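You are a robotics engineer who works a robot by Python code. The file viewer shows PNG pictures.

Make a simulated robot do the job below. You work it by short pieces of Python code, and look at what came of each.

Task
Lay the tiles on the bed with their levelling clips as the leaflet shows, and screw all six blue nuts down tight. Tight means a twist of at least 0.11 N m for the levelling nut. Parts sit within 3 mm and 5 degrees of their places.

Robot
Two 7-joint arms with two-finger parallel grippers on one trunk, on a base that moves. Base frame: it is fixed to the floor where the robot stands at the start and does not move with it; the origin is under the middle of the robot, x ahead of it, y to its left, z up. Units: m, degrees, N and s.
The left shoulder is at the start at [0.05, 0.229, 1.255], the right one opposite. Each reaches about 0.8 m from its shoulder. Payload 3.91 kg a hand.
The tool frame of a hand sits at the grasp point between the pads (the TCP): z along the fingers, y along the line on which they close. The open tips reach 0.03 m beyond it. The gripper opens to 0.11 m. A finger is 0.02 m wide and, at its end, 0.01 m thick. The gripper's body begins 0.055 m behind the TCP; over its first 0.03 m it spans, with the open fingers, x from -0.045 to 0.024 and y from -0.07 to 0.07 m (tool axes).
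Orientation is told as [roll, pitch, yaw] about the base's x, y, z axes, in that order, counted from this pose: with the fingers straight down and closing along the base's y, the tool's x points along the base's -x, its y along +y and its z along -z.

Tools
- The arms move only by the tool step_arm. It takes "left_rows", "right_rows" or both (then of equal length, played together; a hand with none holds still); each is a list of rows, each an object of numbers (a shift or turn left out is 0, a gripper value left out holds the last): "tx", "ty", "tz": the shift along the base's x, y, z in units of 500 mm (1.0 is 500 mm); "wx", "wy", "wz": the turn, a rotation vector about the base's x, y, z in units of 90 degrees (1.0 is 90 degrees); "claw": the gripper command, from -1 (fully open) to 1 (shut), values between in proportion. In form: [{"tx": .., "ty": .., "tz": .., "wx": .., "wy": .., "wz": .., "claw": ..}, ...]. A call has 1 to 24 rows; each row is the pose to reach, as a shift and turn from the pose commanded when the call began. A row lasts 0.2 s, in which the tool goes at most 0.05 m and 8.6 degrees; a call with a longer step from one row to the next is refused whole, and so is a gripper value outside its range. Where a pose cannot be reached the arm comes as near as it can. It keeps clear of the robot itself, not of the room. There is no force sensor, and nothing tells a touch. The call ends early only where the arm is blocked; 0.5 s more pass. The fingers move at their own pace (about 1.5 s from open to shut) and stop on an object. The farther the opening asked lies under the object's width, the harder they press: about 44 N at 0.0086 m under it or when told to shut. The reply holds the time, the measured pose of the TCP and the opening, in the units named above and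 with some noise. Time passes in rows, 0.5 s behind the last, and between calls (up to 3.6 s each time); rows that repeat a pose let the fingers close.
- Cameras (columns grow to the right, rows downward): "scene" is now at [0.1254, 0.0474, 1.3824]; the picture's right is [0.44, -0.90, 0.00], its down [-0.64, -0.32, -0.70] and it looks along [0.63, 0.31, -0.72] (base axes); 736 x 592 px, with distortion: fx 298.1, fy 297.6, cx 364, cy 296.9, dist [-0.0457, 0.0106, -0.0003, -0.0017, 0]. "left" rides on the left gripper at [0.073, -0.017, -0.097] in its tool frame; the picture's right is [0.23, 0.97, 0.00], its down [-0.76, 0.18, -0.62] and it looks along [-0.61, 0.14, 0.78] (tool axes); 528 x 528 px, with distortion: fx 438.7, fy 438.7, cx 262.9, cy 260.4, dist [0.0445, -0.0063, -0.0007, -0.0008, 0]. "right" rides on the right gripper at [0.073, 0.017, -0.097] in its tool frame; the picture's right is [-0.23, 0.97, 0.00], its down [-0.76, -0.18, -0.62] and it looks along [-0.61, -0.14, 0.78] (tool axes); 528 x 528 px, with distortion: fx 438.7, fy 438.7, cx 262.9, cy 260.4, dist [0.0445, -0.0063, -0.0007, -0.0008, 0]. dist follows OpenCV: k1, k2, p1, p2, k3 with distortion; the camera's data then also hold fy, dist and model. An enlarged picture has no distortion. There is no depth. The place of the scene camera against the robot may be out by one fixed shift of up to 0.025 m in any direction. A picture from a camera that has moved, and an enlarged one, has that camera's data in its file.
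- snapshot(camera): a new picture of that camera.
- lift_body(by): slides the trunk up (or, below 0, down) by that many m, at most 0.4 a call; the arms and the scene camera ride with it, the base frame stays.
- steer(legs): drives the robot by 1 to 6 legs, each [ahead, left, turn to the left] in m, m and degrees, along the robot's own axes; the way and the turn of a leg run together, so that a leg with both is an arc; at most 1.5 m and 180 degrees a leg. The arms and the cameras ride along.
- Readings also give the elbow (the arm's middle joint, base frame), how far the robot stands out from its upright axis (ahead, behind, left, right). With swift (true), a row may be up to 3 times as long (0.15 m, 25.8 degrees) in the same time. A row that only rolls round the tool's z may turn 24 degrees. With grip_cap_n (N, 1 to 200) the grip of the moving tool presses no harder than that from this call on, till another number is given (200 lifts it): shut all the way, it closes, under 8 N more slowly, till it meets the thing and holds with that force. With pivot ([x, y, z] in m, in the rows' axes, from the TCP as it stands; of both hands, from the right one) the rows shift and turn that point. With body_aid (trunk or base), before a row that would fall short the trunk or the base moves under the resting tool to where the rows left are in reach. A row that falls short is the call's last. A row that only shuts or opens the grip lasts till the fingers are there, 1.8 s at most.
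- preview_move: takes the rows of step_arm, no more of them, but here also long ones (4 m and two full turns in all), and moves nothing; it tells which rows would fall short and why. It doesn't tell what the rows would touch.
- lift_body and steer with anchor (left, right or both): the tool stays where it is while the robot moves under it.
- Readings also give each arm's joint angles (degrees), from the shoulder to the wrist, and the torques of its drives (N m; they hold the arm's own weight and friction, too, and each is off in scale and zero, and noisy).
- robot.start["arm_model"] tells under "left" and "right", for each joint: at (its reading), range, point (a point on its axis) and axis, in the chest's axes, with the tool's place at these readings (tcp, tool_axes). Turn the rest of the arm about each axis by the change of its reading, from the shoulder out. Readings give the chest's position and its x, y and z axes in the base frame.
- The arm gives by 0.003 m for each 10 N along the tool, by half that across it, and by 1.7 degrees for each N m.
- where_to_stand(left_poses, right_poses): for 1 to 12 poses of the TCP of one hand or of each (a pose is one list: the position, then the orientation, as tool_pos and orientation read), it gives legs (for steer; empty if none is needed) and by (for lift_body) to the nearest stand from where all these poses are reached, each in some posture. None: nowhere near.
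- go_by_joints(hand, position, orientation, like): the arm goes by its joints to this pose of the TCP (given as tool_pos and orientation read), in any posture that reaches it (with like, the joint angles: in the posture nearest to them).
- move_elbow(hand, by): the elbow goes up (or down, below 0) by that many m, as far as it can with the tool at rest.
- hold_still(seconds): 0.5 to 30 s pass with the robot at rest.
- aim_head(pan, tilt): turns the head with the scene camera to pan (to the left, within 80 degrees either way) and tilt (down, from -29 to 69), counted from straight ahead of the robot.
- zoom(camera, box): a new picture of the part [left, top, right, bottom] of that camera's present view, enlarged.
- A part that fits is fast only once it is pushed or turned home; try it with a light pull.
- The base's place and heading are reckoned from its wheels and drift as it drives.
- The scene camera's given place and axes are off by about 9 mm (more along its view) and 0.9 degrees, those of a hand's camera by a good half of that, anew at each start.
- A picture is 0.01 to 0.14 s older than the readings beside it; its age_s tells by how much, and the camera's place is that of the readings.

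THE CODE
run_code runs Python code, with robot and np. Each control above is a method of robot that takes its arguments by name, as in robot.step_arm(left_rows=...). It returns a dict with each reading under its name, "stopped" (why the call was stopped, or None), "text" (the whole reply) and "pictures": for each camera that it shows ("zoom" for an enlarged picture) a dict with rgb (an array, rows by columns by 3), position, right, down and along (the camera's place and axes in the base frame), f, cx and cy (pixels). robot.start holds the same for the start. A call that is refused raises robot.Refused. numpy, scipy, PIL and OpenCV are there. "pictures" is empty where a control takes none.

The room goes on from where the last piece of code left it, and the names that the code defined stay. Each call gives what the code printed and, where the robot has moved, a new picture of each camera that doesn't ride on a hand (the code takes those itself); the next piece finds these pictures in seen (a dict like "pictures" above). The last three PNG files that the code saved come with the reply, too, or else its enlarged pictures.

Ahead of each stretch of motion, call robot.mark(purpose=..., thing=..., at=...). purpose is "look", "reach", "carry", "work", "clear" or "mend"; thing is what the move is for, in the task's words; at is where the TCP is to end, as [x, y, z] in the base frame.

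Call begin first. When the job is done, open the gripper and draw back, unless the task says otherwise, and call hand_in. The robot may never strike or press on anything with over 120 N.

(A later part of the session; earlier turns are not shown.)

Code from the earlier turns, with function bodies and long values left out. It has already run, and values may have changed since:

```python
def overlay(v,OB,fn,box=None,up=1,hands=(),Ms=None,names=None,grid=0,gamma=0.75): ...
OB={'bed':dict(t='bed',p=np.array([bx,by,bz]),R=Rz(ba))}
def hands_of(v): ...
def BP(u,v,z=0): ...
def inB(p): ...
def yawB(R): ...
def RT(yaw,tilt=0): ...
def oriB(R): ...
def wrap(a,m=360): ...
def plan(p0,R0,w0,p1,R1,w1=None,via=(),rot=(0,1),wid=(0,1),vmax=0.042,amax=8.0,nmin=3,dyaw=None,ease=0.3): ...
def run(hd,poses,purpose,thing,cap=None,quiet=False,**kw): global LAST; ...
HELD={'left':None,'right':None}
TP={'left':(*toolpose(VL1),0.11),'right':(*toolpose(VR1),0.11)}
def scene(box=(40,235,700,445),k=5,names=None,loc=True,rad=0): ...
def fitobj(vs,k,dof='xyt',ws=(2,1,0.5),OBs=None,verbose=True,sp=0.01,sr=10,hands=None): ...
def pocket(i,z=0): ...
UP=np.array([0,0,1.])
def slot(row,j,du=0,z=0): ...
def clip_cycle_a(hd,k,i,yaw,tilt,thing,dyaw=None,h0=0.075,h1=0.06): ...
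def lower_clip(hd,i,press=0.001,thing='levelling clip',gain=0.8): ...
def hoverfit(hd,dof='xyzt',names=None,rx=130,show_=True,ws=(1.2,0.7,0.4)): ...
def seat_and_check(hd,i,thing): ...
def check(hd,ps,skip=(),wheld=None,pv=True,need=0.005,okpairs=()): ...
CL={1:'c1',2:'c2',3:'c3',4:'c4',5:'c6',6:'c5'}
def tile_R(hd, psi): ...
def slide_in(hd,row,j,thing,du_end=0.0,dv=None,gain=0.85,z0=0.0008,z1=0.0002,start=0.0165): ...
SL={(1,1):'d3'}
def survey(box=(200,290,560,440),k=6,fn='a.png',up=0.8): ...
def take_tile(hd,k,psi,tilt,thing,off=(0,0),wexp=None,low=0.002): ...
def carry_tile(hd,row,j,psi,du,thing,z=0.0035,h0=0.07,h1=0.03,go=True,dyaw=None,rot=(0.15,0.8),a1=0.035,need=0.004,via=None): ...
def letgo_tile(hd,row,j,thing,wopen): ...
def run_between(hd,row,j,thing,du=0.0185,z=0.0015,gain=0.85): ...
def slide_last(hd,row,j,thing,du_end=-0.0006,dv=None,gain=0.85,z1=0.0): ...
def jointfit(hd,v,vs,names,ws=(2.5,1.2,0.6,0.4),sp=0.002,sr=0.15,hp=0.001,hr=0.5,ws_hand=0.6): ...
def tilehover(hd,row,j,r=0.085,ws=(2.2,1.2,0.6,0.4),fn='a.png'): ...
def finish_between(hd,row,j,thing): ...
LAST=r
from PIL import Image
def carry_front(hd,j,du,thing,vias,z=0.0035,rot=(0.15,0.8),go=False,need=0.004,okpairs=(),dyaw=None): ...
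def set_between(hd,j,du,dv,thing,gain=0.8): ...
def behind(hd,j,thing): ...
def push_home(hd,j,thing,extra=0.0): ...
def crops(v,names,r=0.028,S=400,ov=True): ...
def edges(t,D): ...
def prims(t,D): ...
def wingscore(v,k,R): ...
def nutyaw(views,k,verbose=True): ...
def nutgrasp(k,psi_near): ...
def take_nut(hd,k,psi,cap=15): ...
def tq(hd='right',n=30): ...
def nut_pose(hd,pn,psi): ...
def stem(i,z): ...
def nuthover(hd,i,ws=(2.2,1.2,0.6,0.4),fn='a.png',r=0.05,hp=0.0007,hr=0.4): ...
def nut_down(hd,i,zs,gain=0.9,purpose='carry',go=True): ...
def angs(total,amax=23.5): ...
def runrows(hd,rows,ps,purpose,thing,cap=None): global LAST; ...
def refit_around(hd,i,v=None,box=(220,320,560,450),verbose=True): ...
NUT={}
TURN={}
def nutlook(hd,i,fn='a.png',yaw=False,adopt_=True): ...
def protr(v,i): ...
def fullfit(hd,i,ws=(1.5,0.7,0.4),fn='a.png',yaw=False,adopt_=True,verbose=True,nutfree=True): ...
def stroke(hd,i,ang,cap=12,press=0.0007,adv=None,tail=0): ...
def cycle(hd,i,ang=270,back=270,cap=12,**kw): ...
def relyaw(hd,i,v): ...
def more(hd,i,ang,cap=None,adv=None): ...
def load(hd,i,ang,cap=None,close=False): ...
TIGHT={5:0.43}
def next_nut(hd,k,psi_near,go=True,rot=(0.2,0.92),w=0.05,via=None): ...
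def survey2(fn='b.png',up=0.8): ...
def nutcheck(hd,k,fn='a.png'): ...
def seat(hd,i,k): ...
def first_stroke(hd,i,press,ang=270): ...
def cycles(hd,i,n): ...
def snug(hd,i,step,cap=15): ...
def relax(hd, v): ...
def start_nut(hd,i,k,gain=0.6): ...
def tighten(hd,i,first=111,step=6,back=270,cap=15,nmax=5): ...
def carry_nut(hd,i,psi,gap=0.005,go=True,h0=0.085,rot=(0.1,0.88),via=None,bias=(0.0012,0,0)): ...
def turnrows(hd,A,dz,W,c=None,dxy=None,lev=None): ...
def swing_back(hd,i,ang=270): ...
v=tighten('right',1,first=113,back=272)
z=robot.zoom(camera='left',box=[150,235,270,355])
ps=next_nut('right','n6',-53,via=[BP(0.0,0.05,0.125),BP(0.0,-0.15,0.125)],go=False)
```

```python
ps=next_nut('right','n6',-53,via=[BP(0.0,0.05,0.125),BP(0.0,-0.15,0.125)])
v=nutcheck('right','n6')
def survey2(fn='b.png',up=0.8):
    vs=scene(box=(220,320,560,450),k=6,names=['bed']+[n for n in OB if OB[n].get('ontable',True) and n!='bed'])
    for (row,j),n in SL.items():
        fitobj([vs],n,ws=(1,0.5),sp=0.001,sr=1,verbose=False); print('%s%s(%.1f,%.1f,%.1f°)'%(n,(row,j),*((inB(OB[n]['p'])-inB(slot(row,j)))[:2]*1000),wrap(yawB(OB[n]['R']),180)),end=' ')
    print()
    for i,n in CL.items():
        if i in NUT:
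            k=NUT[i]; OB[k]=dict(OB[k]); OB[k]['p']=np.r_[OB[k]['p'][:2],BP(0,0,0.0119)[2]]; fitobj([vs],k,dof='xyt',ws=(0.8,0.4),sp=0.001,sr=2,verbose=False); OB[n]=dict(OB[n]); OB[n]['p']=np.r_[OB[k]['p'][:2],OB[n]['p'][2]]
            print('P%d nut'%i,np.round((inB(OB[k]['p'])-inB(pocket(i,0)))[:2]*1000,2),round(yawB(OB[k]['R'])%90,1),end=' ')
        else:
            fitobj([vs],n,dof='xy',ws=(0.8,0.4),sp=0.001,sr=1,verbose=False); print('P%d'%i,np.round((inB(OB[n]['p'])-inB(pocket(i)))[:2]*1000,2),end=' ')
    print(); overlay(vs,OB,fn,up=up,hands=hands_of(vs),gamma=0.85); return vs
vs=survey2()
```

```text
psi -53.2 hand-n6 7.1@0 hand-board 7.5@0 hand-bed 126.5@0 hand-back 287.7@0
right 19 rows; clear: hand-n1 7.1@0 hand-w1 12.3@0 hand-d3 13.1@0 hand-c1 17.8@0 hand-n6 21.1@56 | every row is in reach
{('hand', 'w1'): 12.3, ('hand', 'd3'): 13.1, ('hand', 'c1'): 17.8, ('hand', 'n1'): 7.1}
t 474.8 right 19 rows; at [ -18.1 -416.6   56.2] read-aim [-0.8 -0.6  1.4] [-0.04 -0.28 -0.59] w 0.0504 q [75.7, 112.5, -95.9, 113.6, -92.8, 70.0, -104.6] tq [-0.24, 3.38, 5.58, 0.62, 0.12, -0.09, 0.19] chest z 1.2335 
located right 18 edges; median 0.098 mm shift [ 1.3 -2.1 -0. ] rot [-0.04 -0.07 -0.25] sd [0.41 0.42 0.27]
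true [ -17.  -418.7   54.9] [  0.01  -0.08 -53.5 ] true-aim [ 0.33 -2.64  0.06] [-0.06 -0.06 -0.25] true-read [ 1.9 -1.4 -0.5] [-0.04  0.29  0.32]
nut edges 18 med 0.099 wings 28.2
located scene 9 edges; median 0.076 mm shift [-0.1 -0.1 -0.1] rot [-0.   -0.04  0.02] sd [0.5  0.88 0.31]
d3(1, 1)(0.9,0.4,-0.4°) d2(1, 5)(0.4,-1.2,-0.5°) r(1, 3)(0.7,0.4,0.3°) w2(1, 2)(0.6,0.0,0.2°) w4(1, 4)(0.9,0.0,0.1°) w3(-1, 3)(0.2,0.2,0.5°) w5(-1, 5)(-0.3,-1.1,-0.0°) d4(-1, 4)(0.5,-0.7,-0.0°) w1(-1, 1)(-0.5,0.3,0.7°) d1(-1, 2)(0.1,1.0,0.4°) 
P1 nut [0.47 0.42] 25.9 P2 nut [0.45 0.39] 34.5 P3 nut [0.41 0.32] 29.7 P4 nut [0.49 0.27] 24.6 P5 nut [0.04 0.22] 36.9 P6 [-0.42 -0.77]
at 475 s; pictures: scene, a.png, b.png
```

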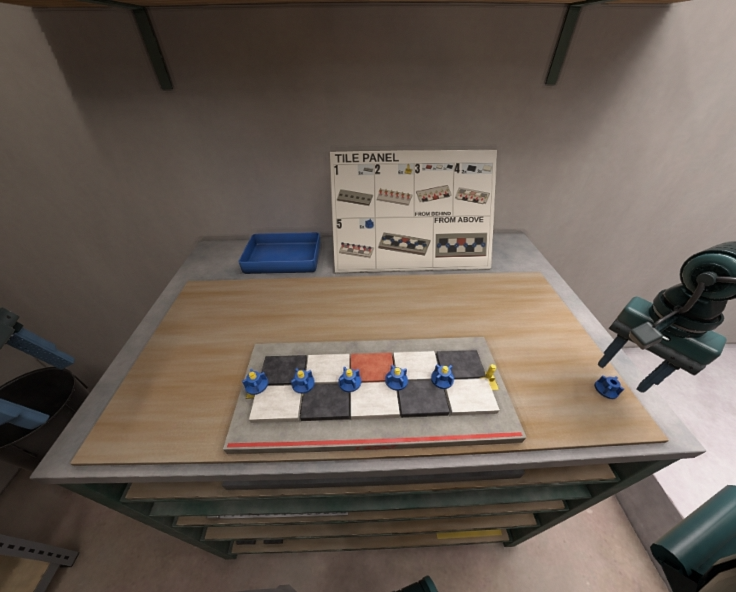

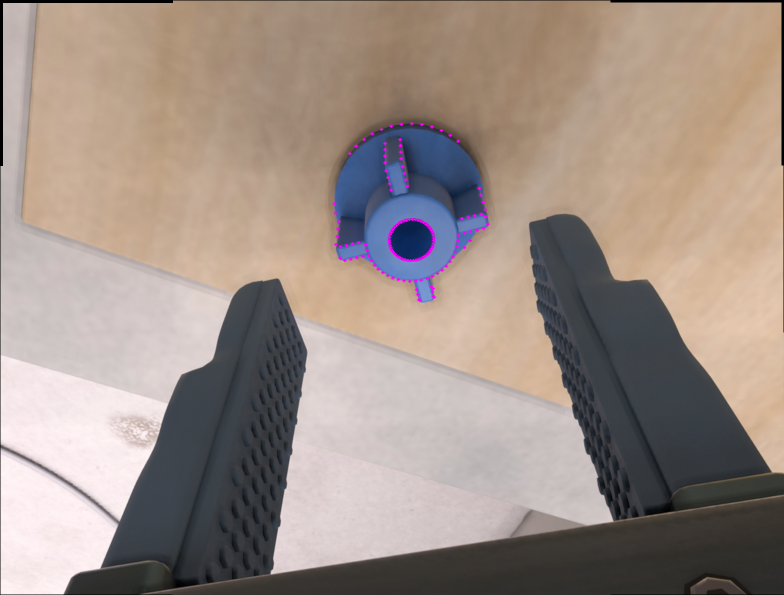

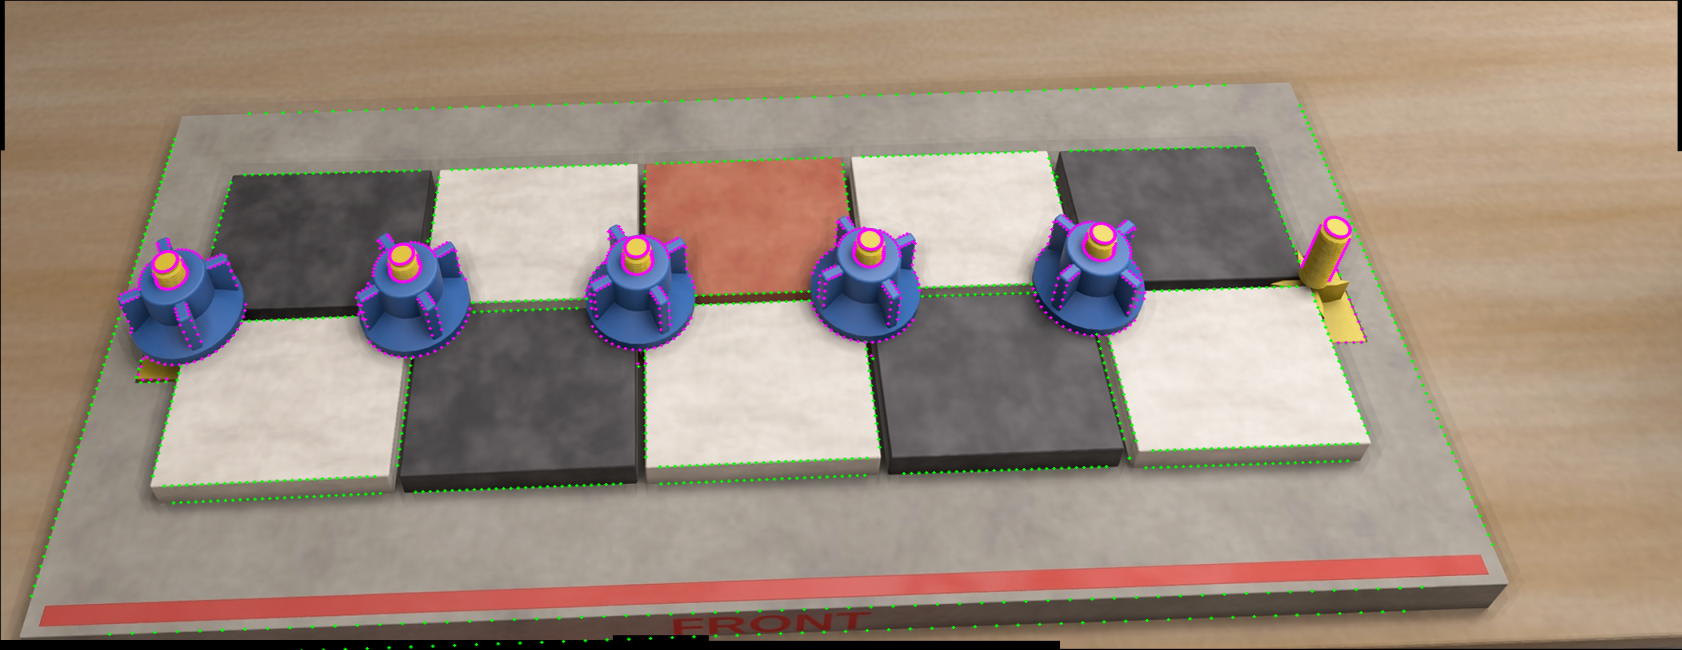

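```python
v=take_nut('right','n6',-53,cap=12)
assert abs(LAST['right_width']-0.0354)<0.001
ps=carry_nut('right',6,22,bias=(0,-0.0003,0),h0=0.09)
v,vs=nuthover('right',6)
A=angs(-270); rows,_=turnrows('right',A,[-0.035]*len(A),[0.0]*len(A)); print(robot.preview_move(right_rows=rows)['text'])
```

```text
grasp clear hand-n6 7.1@0 hand-board 7.5@0 hand-bed 126.5@0 hand-back 287.7@0
t 477.5 right 5 rows; at [ -18.3 -411.7   20.5] read-aim [-1.   4.4  0.7] [-0.04 -0.28 -0.09] w 0.0354 q [73.2, 109.5, -100.6, 112.0, -95.1, 63.2, -103.2] tq [0.05, 3.73, 5.35, 0.68, 0.23, -0.07, 0.15] chest z 1.2335 
n6 at [ -16.86 -416.65  -17.04] ori [ 0.    0.   36.47] moved [ 0.44 -0.59  0.59] [ 0.    0.   -0.28] edges [14] pts 170 med 0.118 sd [0.09 0.09 0.21 0.1 ]
n6 at [ -16.87 -416.62  -16.89] ori [-0.22  0.03 36.45] moved [-0.01  0.03  0.15] [-0.2  -0.1  -0.01] edges [14] pts 169 med 0.117 sd [0.11 0.11 0.3  0.27 0.31 0.11]
held [-0.71  0.01 36.76] w 0.0354
right 13 rows; clear: n6-board 5.7@0 n6-c5 7.0@38 hand-board 12.5@0 hand-c5 18.6@38 n6-w5 37.8@38 | every row is in reach
{('hand', 'board'): 12.5, ('n6', 'board'): 5.7, ('hand', 'c5'): 18.6, ('n6', 'c5'): 7.0}
t 480.5 right 13 rows; at [  -1.2 -195.7   86.4] read-aim [-0.2  1.2  0.4] [ 0.17 -0.21  0.16] w 0.0354 q [74.8, 83.2, -84.5, 128.4, -97.3, 83.6, -136.3] tq [5.38, 3.31, 5.17, 1.65, 0.26, -0.11, 0.15] chest z 1.2332 
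located scene 35 edges; median 0.060 mm shift [0.2 0.  0.3] rot [-0.03  0.01  0.02] sd [0.34 0.44 0.41]
true [  -1.  -197.2   85.7] [ 0.01  0.13 22.17] true-aim [-0.02 -0.25 -0.22] [-0.01 -0.03  0.17] true-read [ 0.8 -1.5 -1.3] [-0.19  0.05  0.09]
n6 at [  -0.24 -196.86   48.46] [  0.15  -0.27 111.93] held [-0.9   0.01 37.28] edges 27 8 med 0.068 0.068
off stem [ 0.18 -0.49 48.46]
every row is in reach
at 481 s; pictures: scene, a.png
```

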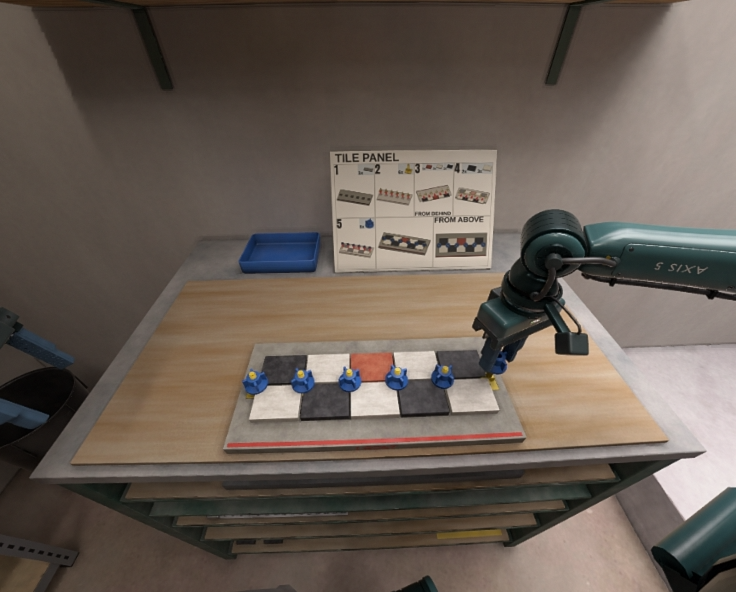

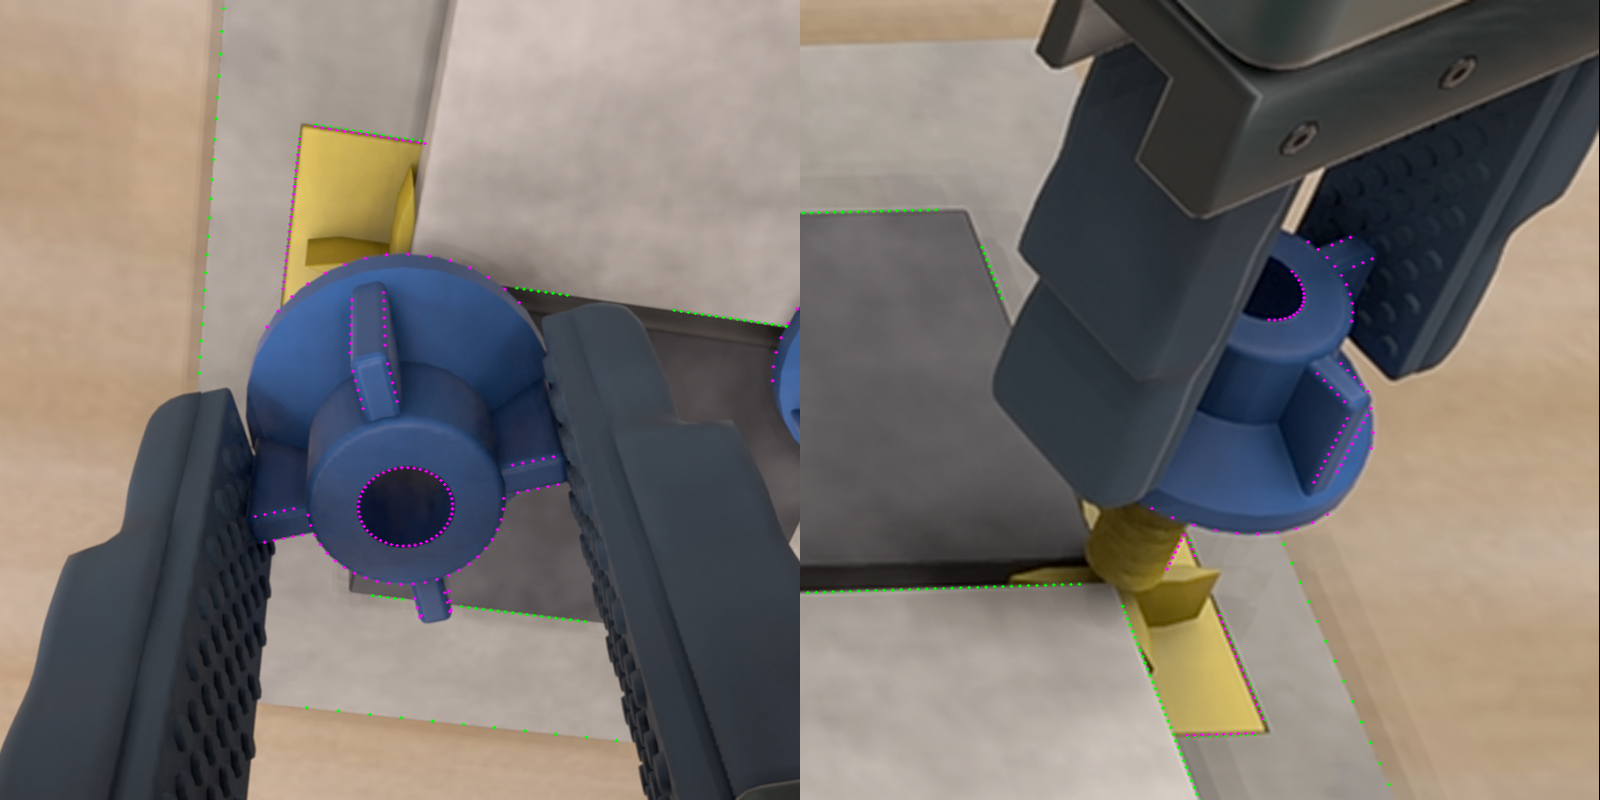

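```python
DR=np.array([0.0008,0,0])
v,h=start_nut('right',6,'n6',gain=0.6)
print([ (k,np.round(inB(np.array(x))*1000)) for k,x in LAST.items() if 'elbow' in k])
```

```text
t 481.8 right 5 rows; at [  -2.3 -192.7   77.6] read-aim [-1.2  4.2  1.3] [ 0.04 -0.13 -0.01] w 0.0354 q [73.7, 82.8, -85.2, 128.2, -98.6, 82.2, -135.9] tq [4.97, 2.81, 5.02, 1.15, 0.13, -0.12, 0.16] chest z 1.2332 
located scene 33 edges; median 0.060 mm shift [ 0.2 -0.1  0.4] rot [-0.01  0.02  0.03] sd [0.35 0.48 0.42]
true [  -1.7 -196.    76.9] [ 0.09  0.06 22.16] true-aim [-0.63  0.86  0.57] [ 0.11 -0.04 -0.01] true-read [ 1.  -2.3  0.3] [-0.22 -0.05 -0.01]
n6 at [  -0.91 -195.63   39.4 ] [  0.26  -0.38 111.98] held [-0.95 -0.   37.46] edges 27 9 med 0.071 0.062
off stem [-0.49  0.75 39.4 ]
t 483.0 right 5 rows; at [  -1.7 -192.4   55.6] read-aim [-0.2  4.   2.7] [-0.12 -0.22 -0.  ] w 0.0354 q [71.0, 82.0, -86.8, 127.1, -101.6, 79.1, -135.7] tq [3.82, 2.74, 4.04, 1.35, 0.25, -0.49, 0.13] chest z 1.2333 
  tiles d2(0.2,-1.2,-0.6°) w5(-0.3,-1.1,0.0°) | med 0.15 hand-aim [ 0.14 -0.15  0.02] ori [-0.02 -0.12 22.15]
  nut off pocket [-0.33 -0.68] z 17.60 yaw 22.0 (expected 22.0) in hand [-0.96 -0.08 37.39] rel yaw -0.1
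  stem stands out 2.1 mm (side 0.0, score 39.6) -> gap to tiles 6.84
  press 2.0 mm
t 486.1 right 13 rows; read-aim [0.1 2.9 1.6] [-0.21 -0.06 -0.19] w 0.0354 q [67.8, 81.7, -83.5, 126.7, -101.8, 79.7, 134.3] tq [3.76, 3.57, 4.09, 1.77, 0.13, -0.35, 0.24] 
  tiles d2(-0.0,-1.0,-0.6°) w5(-0.3,-1.1,-0.0°) | med 0.14 hand-aim [0.81 0.27 0.79] ori [  0.19   0.39 111.85]
  nut off pocket [-0.17 -0.52] z 16.59 yaw 21.6 (expected 22.0) in hand [-0.94 -0.09 37.15] rel yaw -0.3
  stem stands out 3.4 mm (side 0.0, score 38.2) -> gap to tiles 5.54
  turned 270
[('left_elbow', array([-380.,  536.,  288.])), ('right_elbow', array([-135., -455.,  304.]))]
at 486 s; pictures: scene, c.png, a.png, b.png
```

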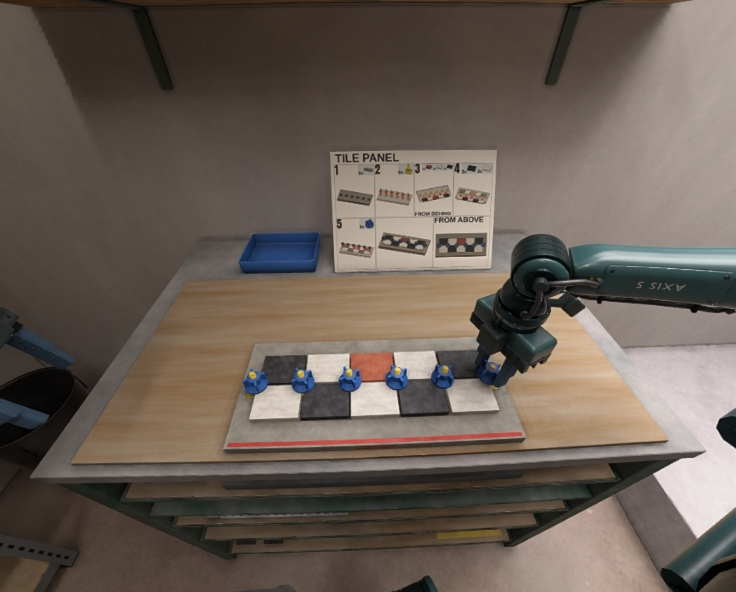

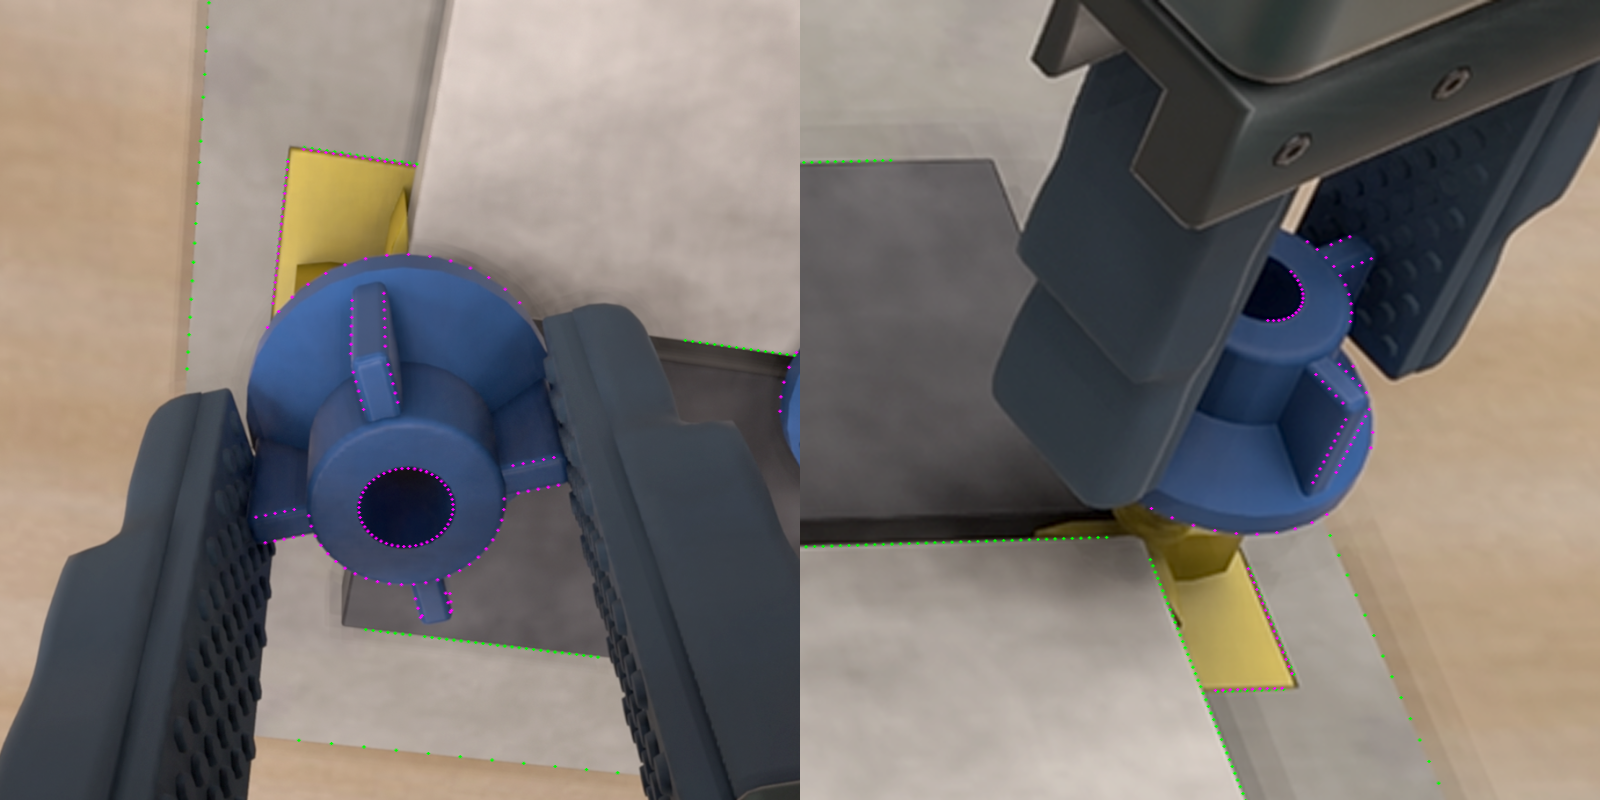

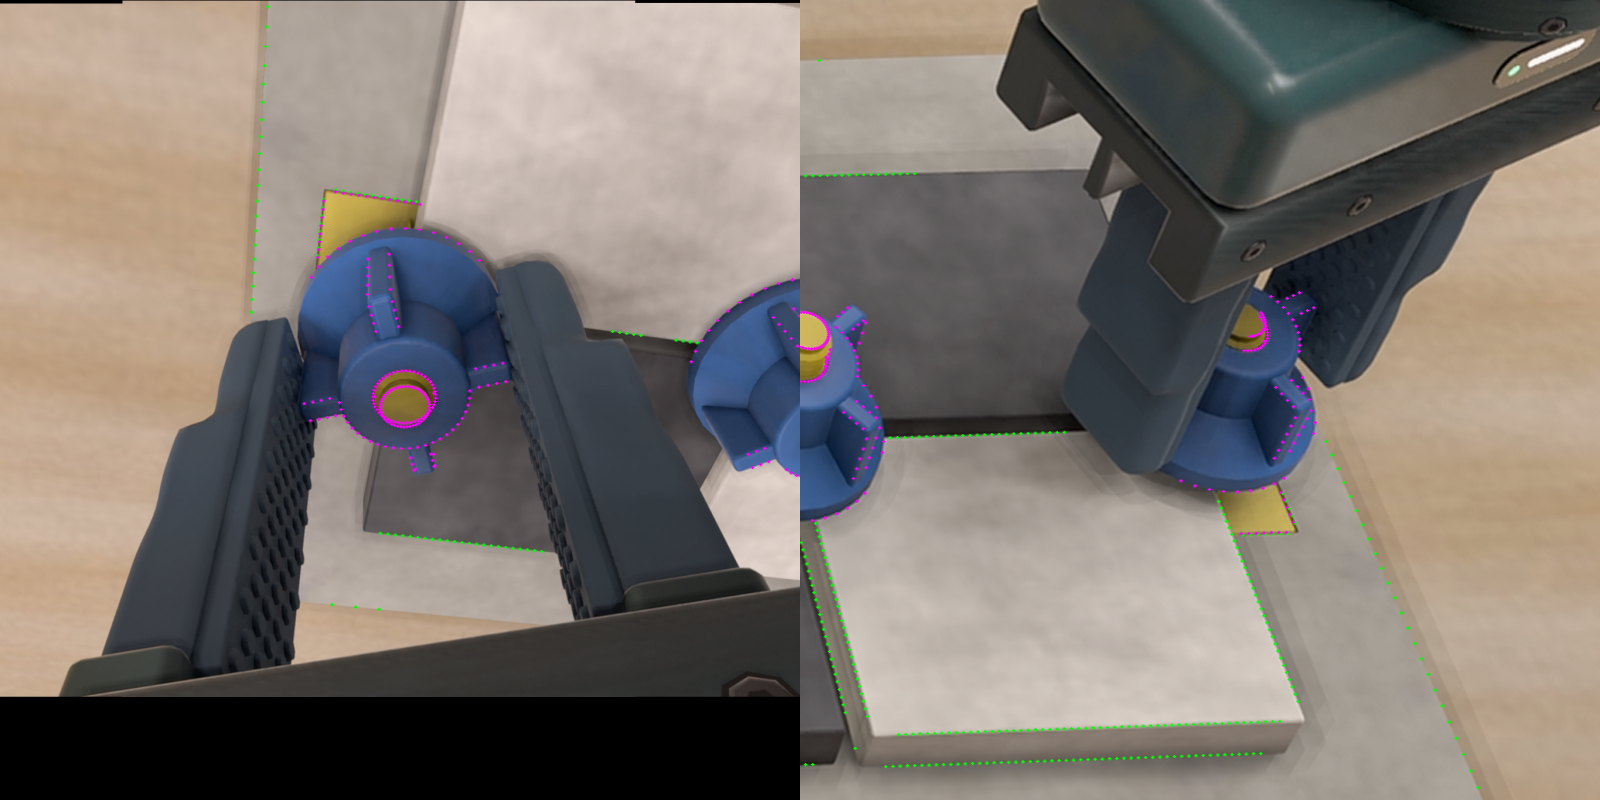

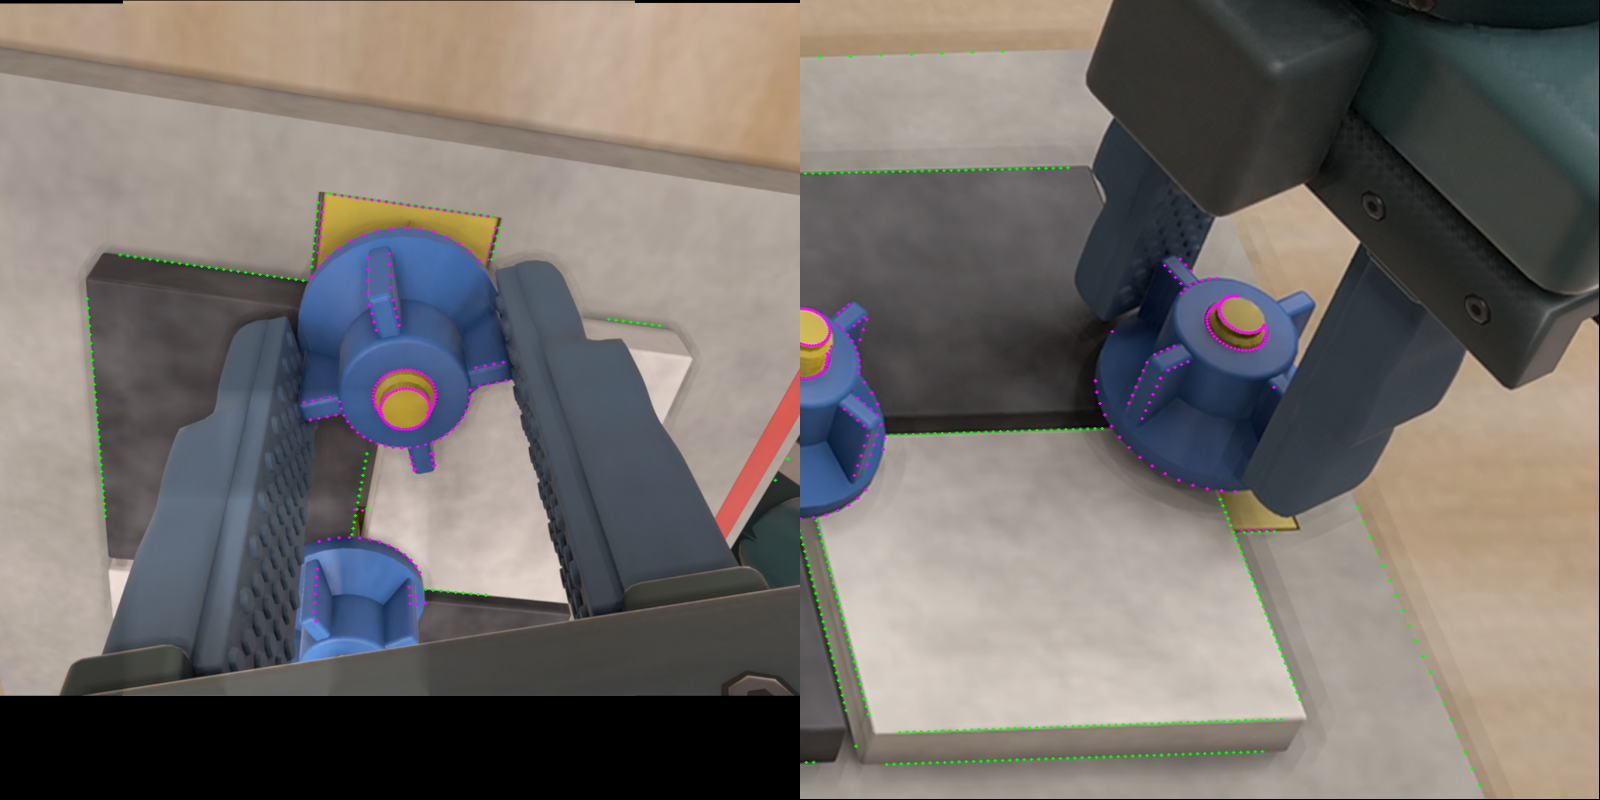

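```python
v,h=cycles('right',6,4)
if h is not None:
    ry=relyaw('right',6,v); ry=ry if ry>1 else 0; TURN[6]-=ry
    v=tighten('right',6,first=112+ry,back=180+ry)
```

```text
t 489.6 right 14 rows; read-aim [-1.1  2.2  0.6] [0.2  0.1  0.11] w 0.0453 q [72.2, 81.8, -88.2, 126.8, -101.4, 78.8, -135.9] tq [5.81, 2.83, 5.38, 1.55, 0.33, 0.06, 0.17] 
  tiles d2(0.2,-1.0,-0.5°) w5(-0.3,-1.1,0.1°) | med 0.15 hand-aim [-0.45  0.52 -0.26] ori [ 0.08 -0.01 22.27]
  nut off pocket [-0.28 -0.69] z 16.82 yaw 21.9 (expected 21.6) in hand [-0.05 -0.82 37.41] rel yaw -0.4
t 493.4 right 14 rows; read-aim [-1.4  3.1  0.1] [-0.02  0.02 -0.31] w 0.0352 q [68.6, 81.6, -84.7, 126.7, -102.1, 79.2, 134.5] tq [4.48, 3.77, 4.9, 1.37, 0.26, -0.1, 0.2] 
  tiles d2(0.1,-1.0,-0.6°) w5(-0.3,-1.1,0.0°) | med 0.14 hand-aim [ 0.71 -0.05  0.11] ori [  0.16   0.38 112.09]
  nut off pocket [-0.14 -0.68] z 15.48 yaw 22.3 (expected 21.9) in hand [-0.   -0.08 37.04] rel yaw 0.2
  stem stands out 4.6 mm (side 0.0, score 36.9) -> gap to tiles 4.34
  turned 540
t 496.8 right 14 rows; read-aim [0.3 1.7 0.7] [ 0.06 -0.08 -0.21] w 0.0454 q [68.4, 82.0, -84.2, 126.8, -101.8, 79.1, -136.0] tq [5.0, 3.9, 5.43, 1.65, 0.3, -0.13, 0.17] 
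  tiles d2(0.3,-1.0,-0.5°) w5(-0.3,-1.1,0.1°) | med 0.14 hand-aim [ 0.17 -0.55  0.06] ori [ 0.08 -0.15 22.05]
  nut off pocket [-0.12 -0.72] z 15.60 yaw 22.4 (expected 22.3) in hand [ 0.05  0.48 37.83] rel yaw 0.4
t 500.8 right 14 rows; read-aim [0.6 2.7 1.1] [-0.07 -0.22 -0.19] w 0.0354 q [63.0, 81.5, -79.2, 126.7, -102.8, 79.6, 134.4] tq [4.4, 3.82, 4.8, 1.71, 0.08, -0.01, 0.22] 
  tiles d2(0.1,-1.0,-0.6°) w5(-0.3,-1.1,0.0°) | med 0.14 hand-aim [ 0.79 -0.24  0.64] ori [ -0.04   0.26 111.85]
  nut off pocket [-0.01 -0.65] z 14.32 yaw 21.8 (expected 22.4) in hand [-0.15 -0.02 37.93] rel yaw -0.0
  stem stands out 5.6 mm (side 0.0, score 36.3) -> gap to tiles 3.34
  turned 810
t 504.2 right 14 rows; read-aim [0.2 3.2 0.6] [0.09 0.09 0.01] w 0.0454 q [70.1, 81.8, -86.2, 126.7, -101.8, 78.8, -135.9] tq [5.12, 3.93, 5.4, 1.89, 0.23, 0.03, 0.17] 
  tiles d2(0.3,-1.0,-0.5°) w5(-0.3,-1.1,0.1°) | med 0.15 hand-aim [-0.18  0.33  0.11] ori [ 0.14 -0.16 22.16]
  nut off pocket [-0.11 -0.69] z 14.49 yaw 21.8 (expected 21.8) in hand [ 0.17 -0.46 37.84] rel yaw -0.4
t 508.2 right 14 rows; read-aim [-0.2  1.6  1.1] [-0.14 -0.1  -0.3 ] w 0.0354 q [64.6, 81.4, -81.0, 126.5, -102.6, 79.4, 134.5] tq [4.38, 4.15, 4.73, 1.43, 0.16, -0.04, 0.21] 
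  tiles d2(0.1,-1.0,-0.6°) w5(-0.3,-1.0,0.1°) | med 0.14 hand-aim [ 0.81 -0.27  0.83] ori [  0.29   0.25 111.92]
  nut off pocket [-0.12 -0.69] z 13.26 yaw 21.9 (expected 21.8) in hand [-0.06 -0.09 38.07] rel yaw 0.0
  stem stands out 6.7 mm (side 0.0, score 35.1) -> gap to tiles 2.24
  turned 1080
t 511.6 right 14 rows; read-aim [0.2 2.  1.5] [0.09 0.21 0.  ] w 0.0453 q [71.8, 81.7, -88.5, 126.4, -101.7, 78.1, -136.1] tq [5.2, 2.73, 5.32, 1.59, 0.28, 0.06, 0.23] 
  tiles d2(0.2,-1.0,-0.6°) w5(-0.2,-1.2,0.1°) | med 0.16 hand-aim [ 0.32 -0.28 -0.75] ori [ 0.35 -0.   22.26]
  nut off pocket [-0.11 -0.7 ] z 13.44 yaw 21.7 (expected 21.9) in hand [ 0.19  0.14 36.98] rel yaw -0.6
t 515.8 right 14 rows; read-aim [-0.7  2.6  1.5] [ 0.11 -0.01 -0.2 ] w 0.0353 q [67.8, 81.4, -84.3, 126.5, -102.3, 79.1, 134.4] tq [5.05, 3.88, 5.12, 1.8, 0.13, -0.03, 0.23] 
  tiles d2(0.1,-0.9,-0.5°) w5(-0.2,-1.1,0.1°) | med 0.14 hand-aim [ 0.84 -0.25  0.76] ori [  0.29   0.23 111.89]
  nut off pocket [-0.05 -0.73] z 12.32 yaw 21.4 (expected 21.7) in hand [ 0.15 -0.11 37.03] rel yaw -0.5
  stem stands out 7.8 mm (side 0.1, score 33.1) -> gap to tiles 1.14
  turned 1350
t 518.5 right 10 rows; read-aim [-0.7  2.7  0.9] [ 0.06 -0.14  0.1 ] w 0.0454 q [68.2, 81.6, -84.9, 126.7, -102.8, 78.5, -45.7] tq [5.39, 4.09, 5.35, 1.47, 0.19, -0.09, 0.16] 
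  tiles d2(0.4,-1.2,-0.3°) w5(-0.2,-1.2,0.1°) | med 0.14 hand-aim [0.51 0.81 0.15] ori [  0.46  -0.04 -67.55]
  nut off pocket [ 0.22 -0.78] z 12.14 yaw 21.8 (expected 21.4) in hand [-0.68 -0.85 38.23] rel yaw -0.6
t 521.1 right 7 rows; read-aim [-1.6  2.   1.6] [ 0.26 -0.04 -0.3 ] w 0.0352 q [67.4, 81.3, -83.9, 126.6, -102.7, 79.3, 66.4] tq [4.27, 4.04, 4.71, 1.4, 0.28, -0.12, 0.42] 
n6 yaw 88.8 score 23.5 median 7.3
  tiles d2(0.1,-1.1,-0.5°) w5(-0.4,-1.0,0.2°) | med 0.15 hand-aim [ 0.11 -0.16  0.76] ori [   0.35    0.11 -179.64]
  nut off pocket [ 0.16 -0.69] z 12.04 yaw 0.1 (expected 89.8) in hand [-0.52 -0.1  38.22] rel yaw -0.3
  stem stands out 8.3 mm (side 0.2, score 26.5) -> gap to tiles 0.64
  turned 1462 slip 0.3 j7 0.42
t 521.6 right 1 rows; read-aim [-1.5  2.1  1.5] [ 0.15 -0.06  0.  ] w 0.0355 q [67.1, 81.3, -83.6, 126.5, -102.7, 79.3, 72.2] tq [4.36, 3.87, 4.68, 1.34, 0.29, -0.18, 0.51] 
n6 yaw 85.1 score 26.8 median 9.1
  tiles d2(0.1,-1.0,-0.6°) w5(-0.4,-1.2,0.1°) | med 0.14 hand-aim [ 0.19 -0.22  0.71] ori [  0.28   0.12 174.37]
  nut off pocket [ 0.23 -0.67] z 12.12 yaw 86.0 (expected 84.1) in hand [-0.52 -0.08 38.09] rel yaw 1.6
  stem stands out 8.3 mm (side 0.1, score 30.3) -> gap to tiles 0.64
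  turned 1468 slip 2.3 j7 0.51
at 522 s; pictures: scene, a.png
```

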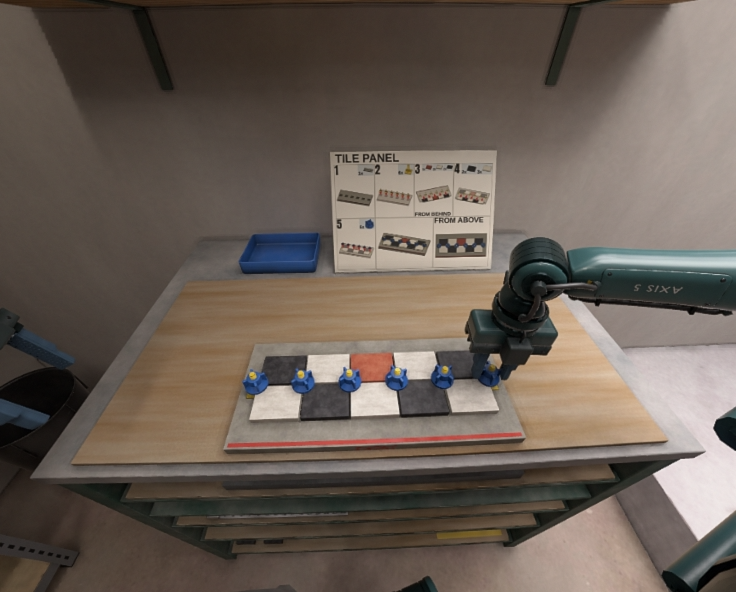

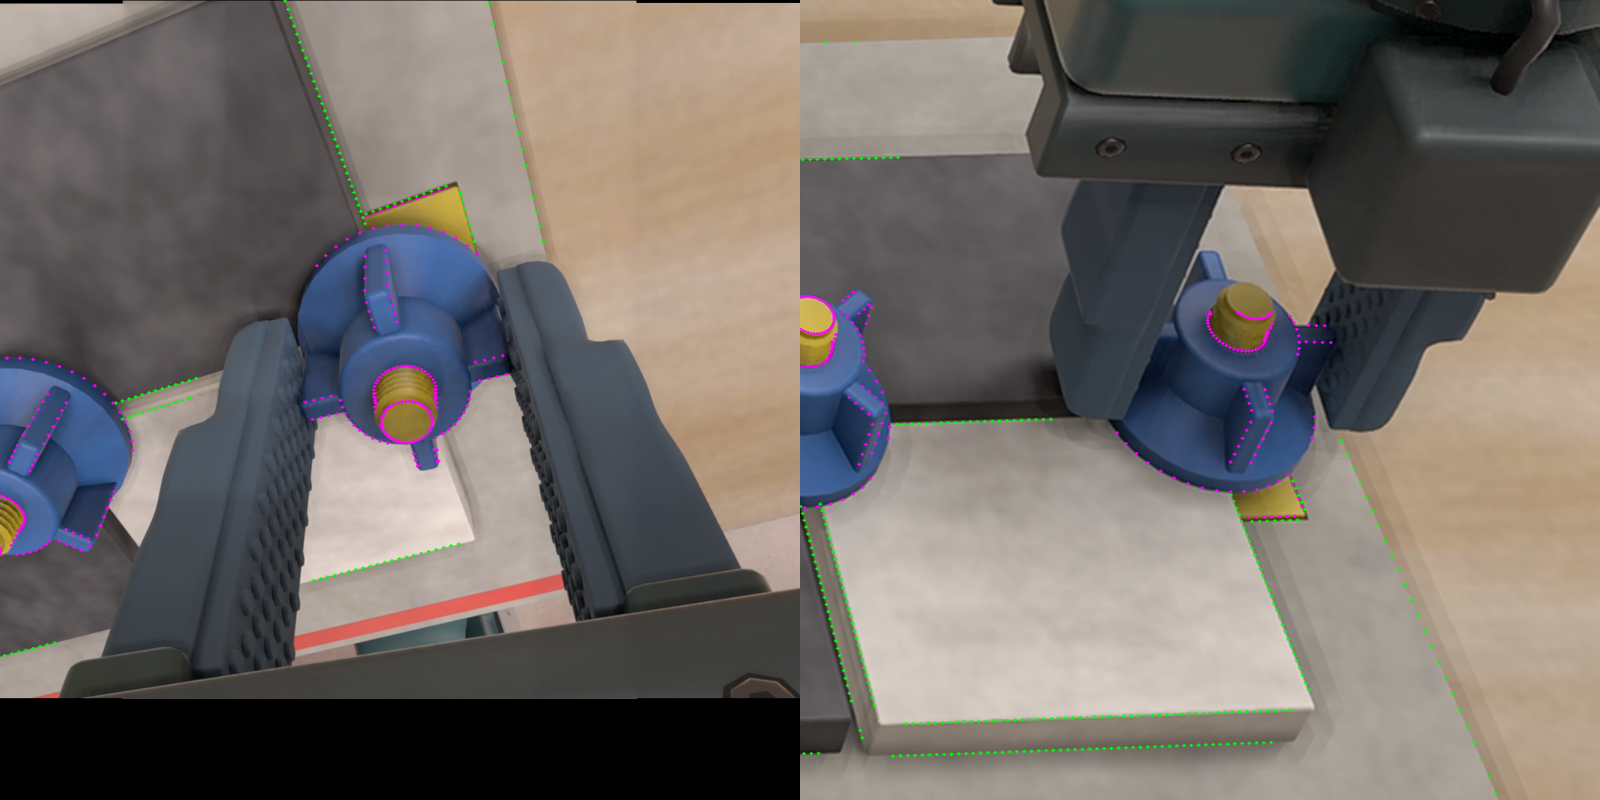

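```python
relax('right',v); HELD['right']=None
p0,R0,_=TP['right']; ph=BP(-0.02,-0.37,0.17); Rg=RT(-150,0)
ps=plan(p0,R0,0.05,ph,Rg,0.09,via=[p0+0.05*UP,p0+0.085*UP],rot=(0.3,1.0),wid=(0.35,0.9))
sv=TP['right']; TP['right']=(p0,R0,0.05)
try: check('right',ps,need=0.004)
finally: TP['right']=sv
run('right',[(p0,R0,0.05)],'clear','blue nut',quiet=True); run('right',ps,'clear','blue nut')
vs=survey2(fn='b.png')
Image.fromarray((255*(vs.rgb/255.)**0.85).astype(np.uint8)).resize((1680,int(vs.rgb.shape[0]*1680/vs.rgb.shape[1])),Image.LANCZOS).save('a.png')
z=robot.zoom(camera='left',box=[130,235,280,385]); Image.fromarray(z['pictures']['zoom']['rgb'][::-1,::-1]).resize((900,900),Image.LANCZOS).save('c.png')
print(TURN,TIGHT)
```

```text
right 9 rows; clear: hand-n6 6.8@2 hand-d2 13.0@0 hand-w5 13.0@0 hand-c5 17.7@0 hand-bed 24.7@0 | every row is in reach
t 524.4 right 9 rows; at [ -22.  -367.3  170.9] read-aim [-2.   2.7  0.9] [ 0.15 -0.26 -0.44] w 0.0893 q [81.3, 112.8, -76.9, 122.1, -84.4, 92.3, 0.6] tq [-0.12, 2.76, 5.55, 0.44, 0.15, -0.09, 0.23] chest z 1.2339 
located scene 9 edges; median 0.066 mm shift [-0.4 -0.3 -0.1] rot [ 0.02 -0.06 -0.  ] sd [0.48 0.87 0.31]
d3(1, 1)(0.9,0.4,-0.4°) d2(1, 5)(0.4,-1.1,-0.3°) r(1, 3)(0.7,0.4,0.3°) w2(1, 2)(0.6,0.0,0.1°) w4(1, 4)(0.8,0.1,0.1°) w3(-1, 3)(0.1,0.2,0.5°) w5(-1, 5)(-0.3,-1.1,0.0°) d4(-1, 4)(0.5,-0.6,-0.0°) w1(-1, 1)(-0.5,0.3,0.7°) d1(-1, 2)(0.1,1.0,0.4°) 
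P1 nut [0.46 0.34] 25.9 P2 nut [0.44 0.35] 34.5 P3 nut [0.37 0.3 ] 29.7 P4 nut [0.43 0.25] 24.6 P5 nut [0.03 0.25] 37.0 P6 nut [ 0.29 -0.69] 86.0 
{5: 1485, 4: 1465, 3: 1461, 2: 1461, 1: 1467, 6: 1468} {5: 0.43, 4: 0.53, 3: 0.47, 2: 0.45, 1: 0.48, 6: 0.51}
at 524 s; pictures: scene, b.png, a.png, c.png
```

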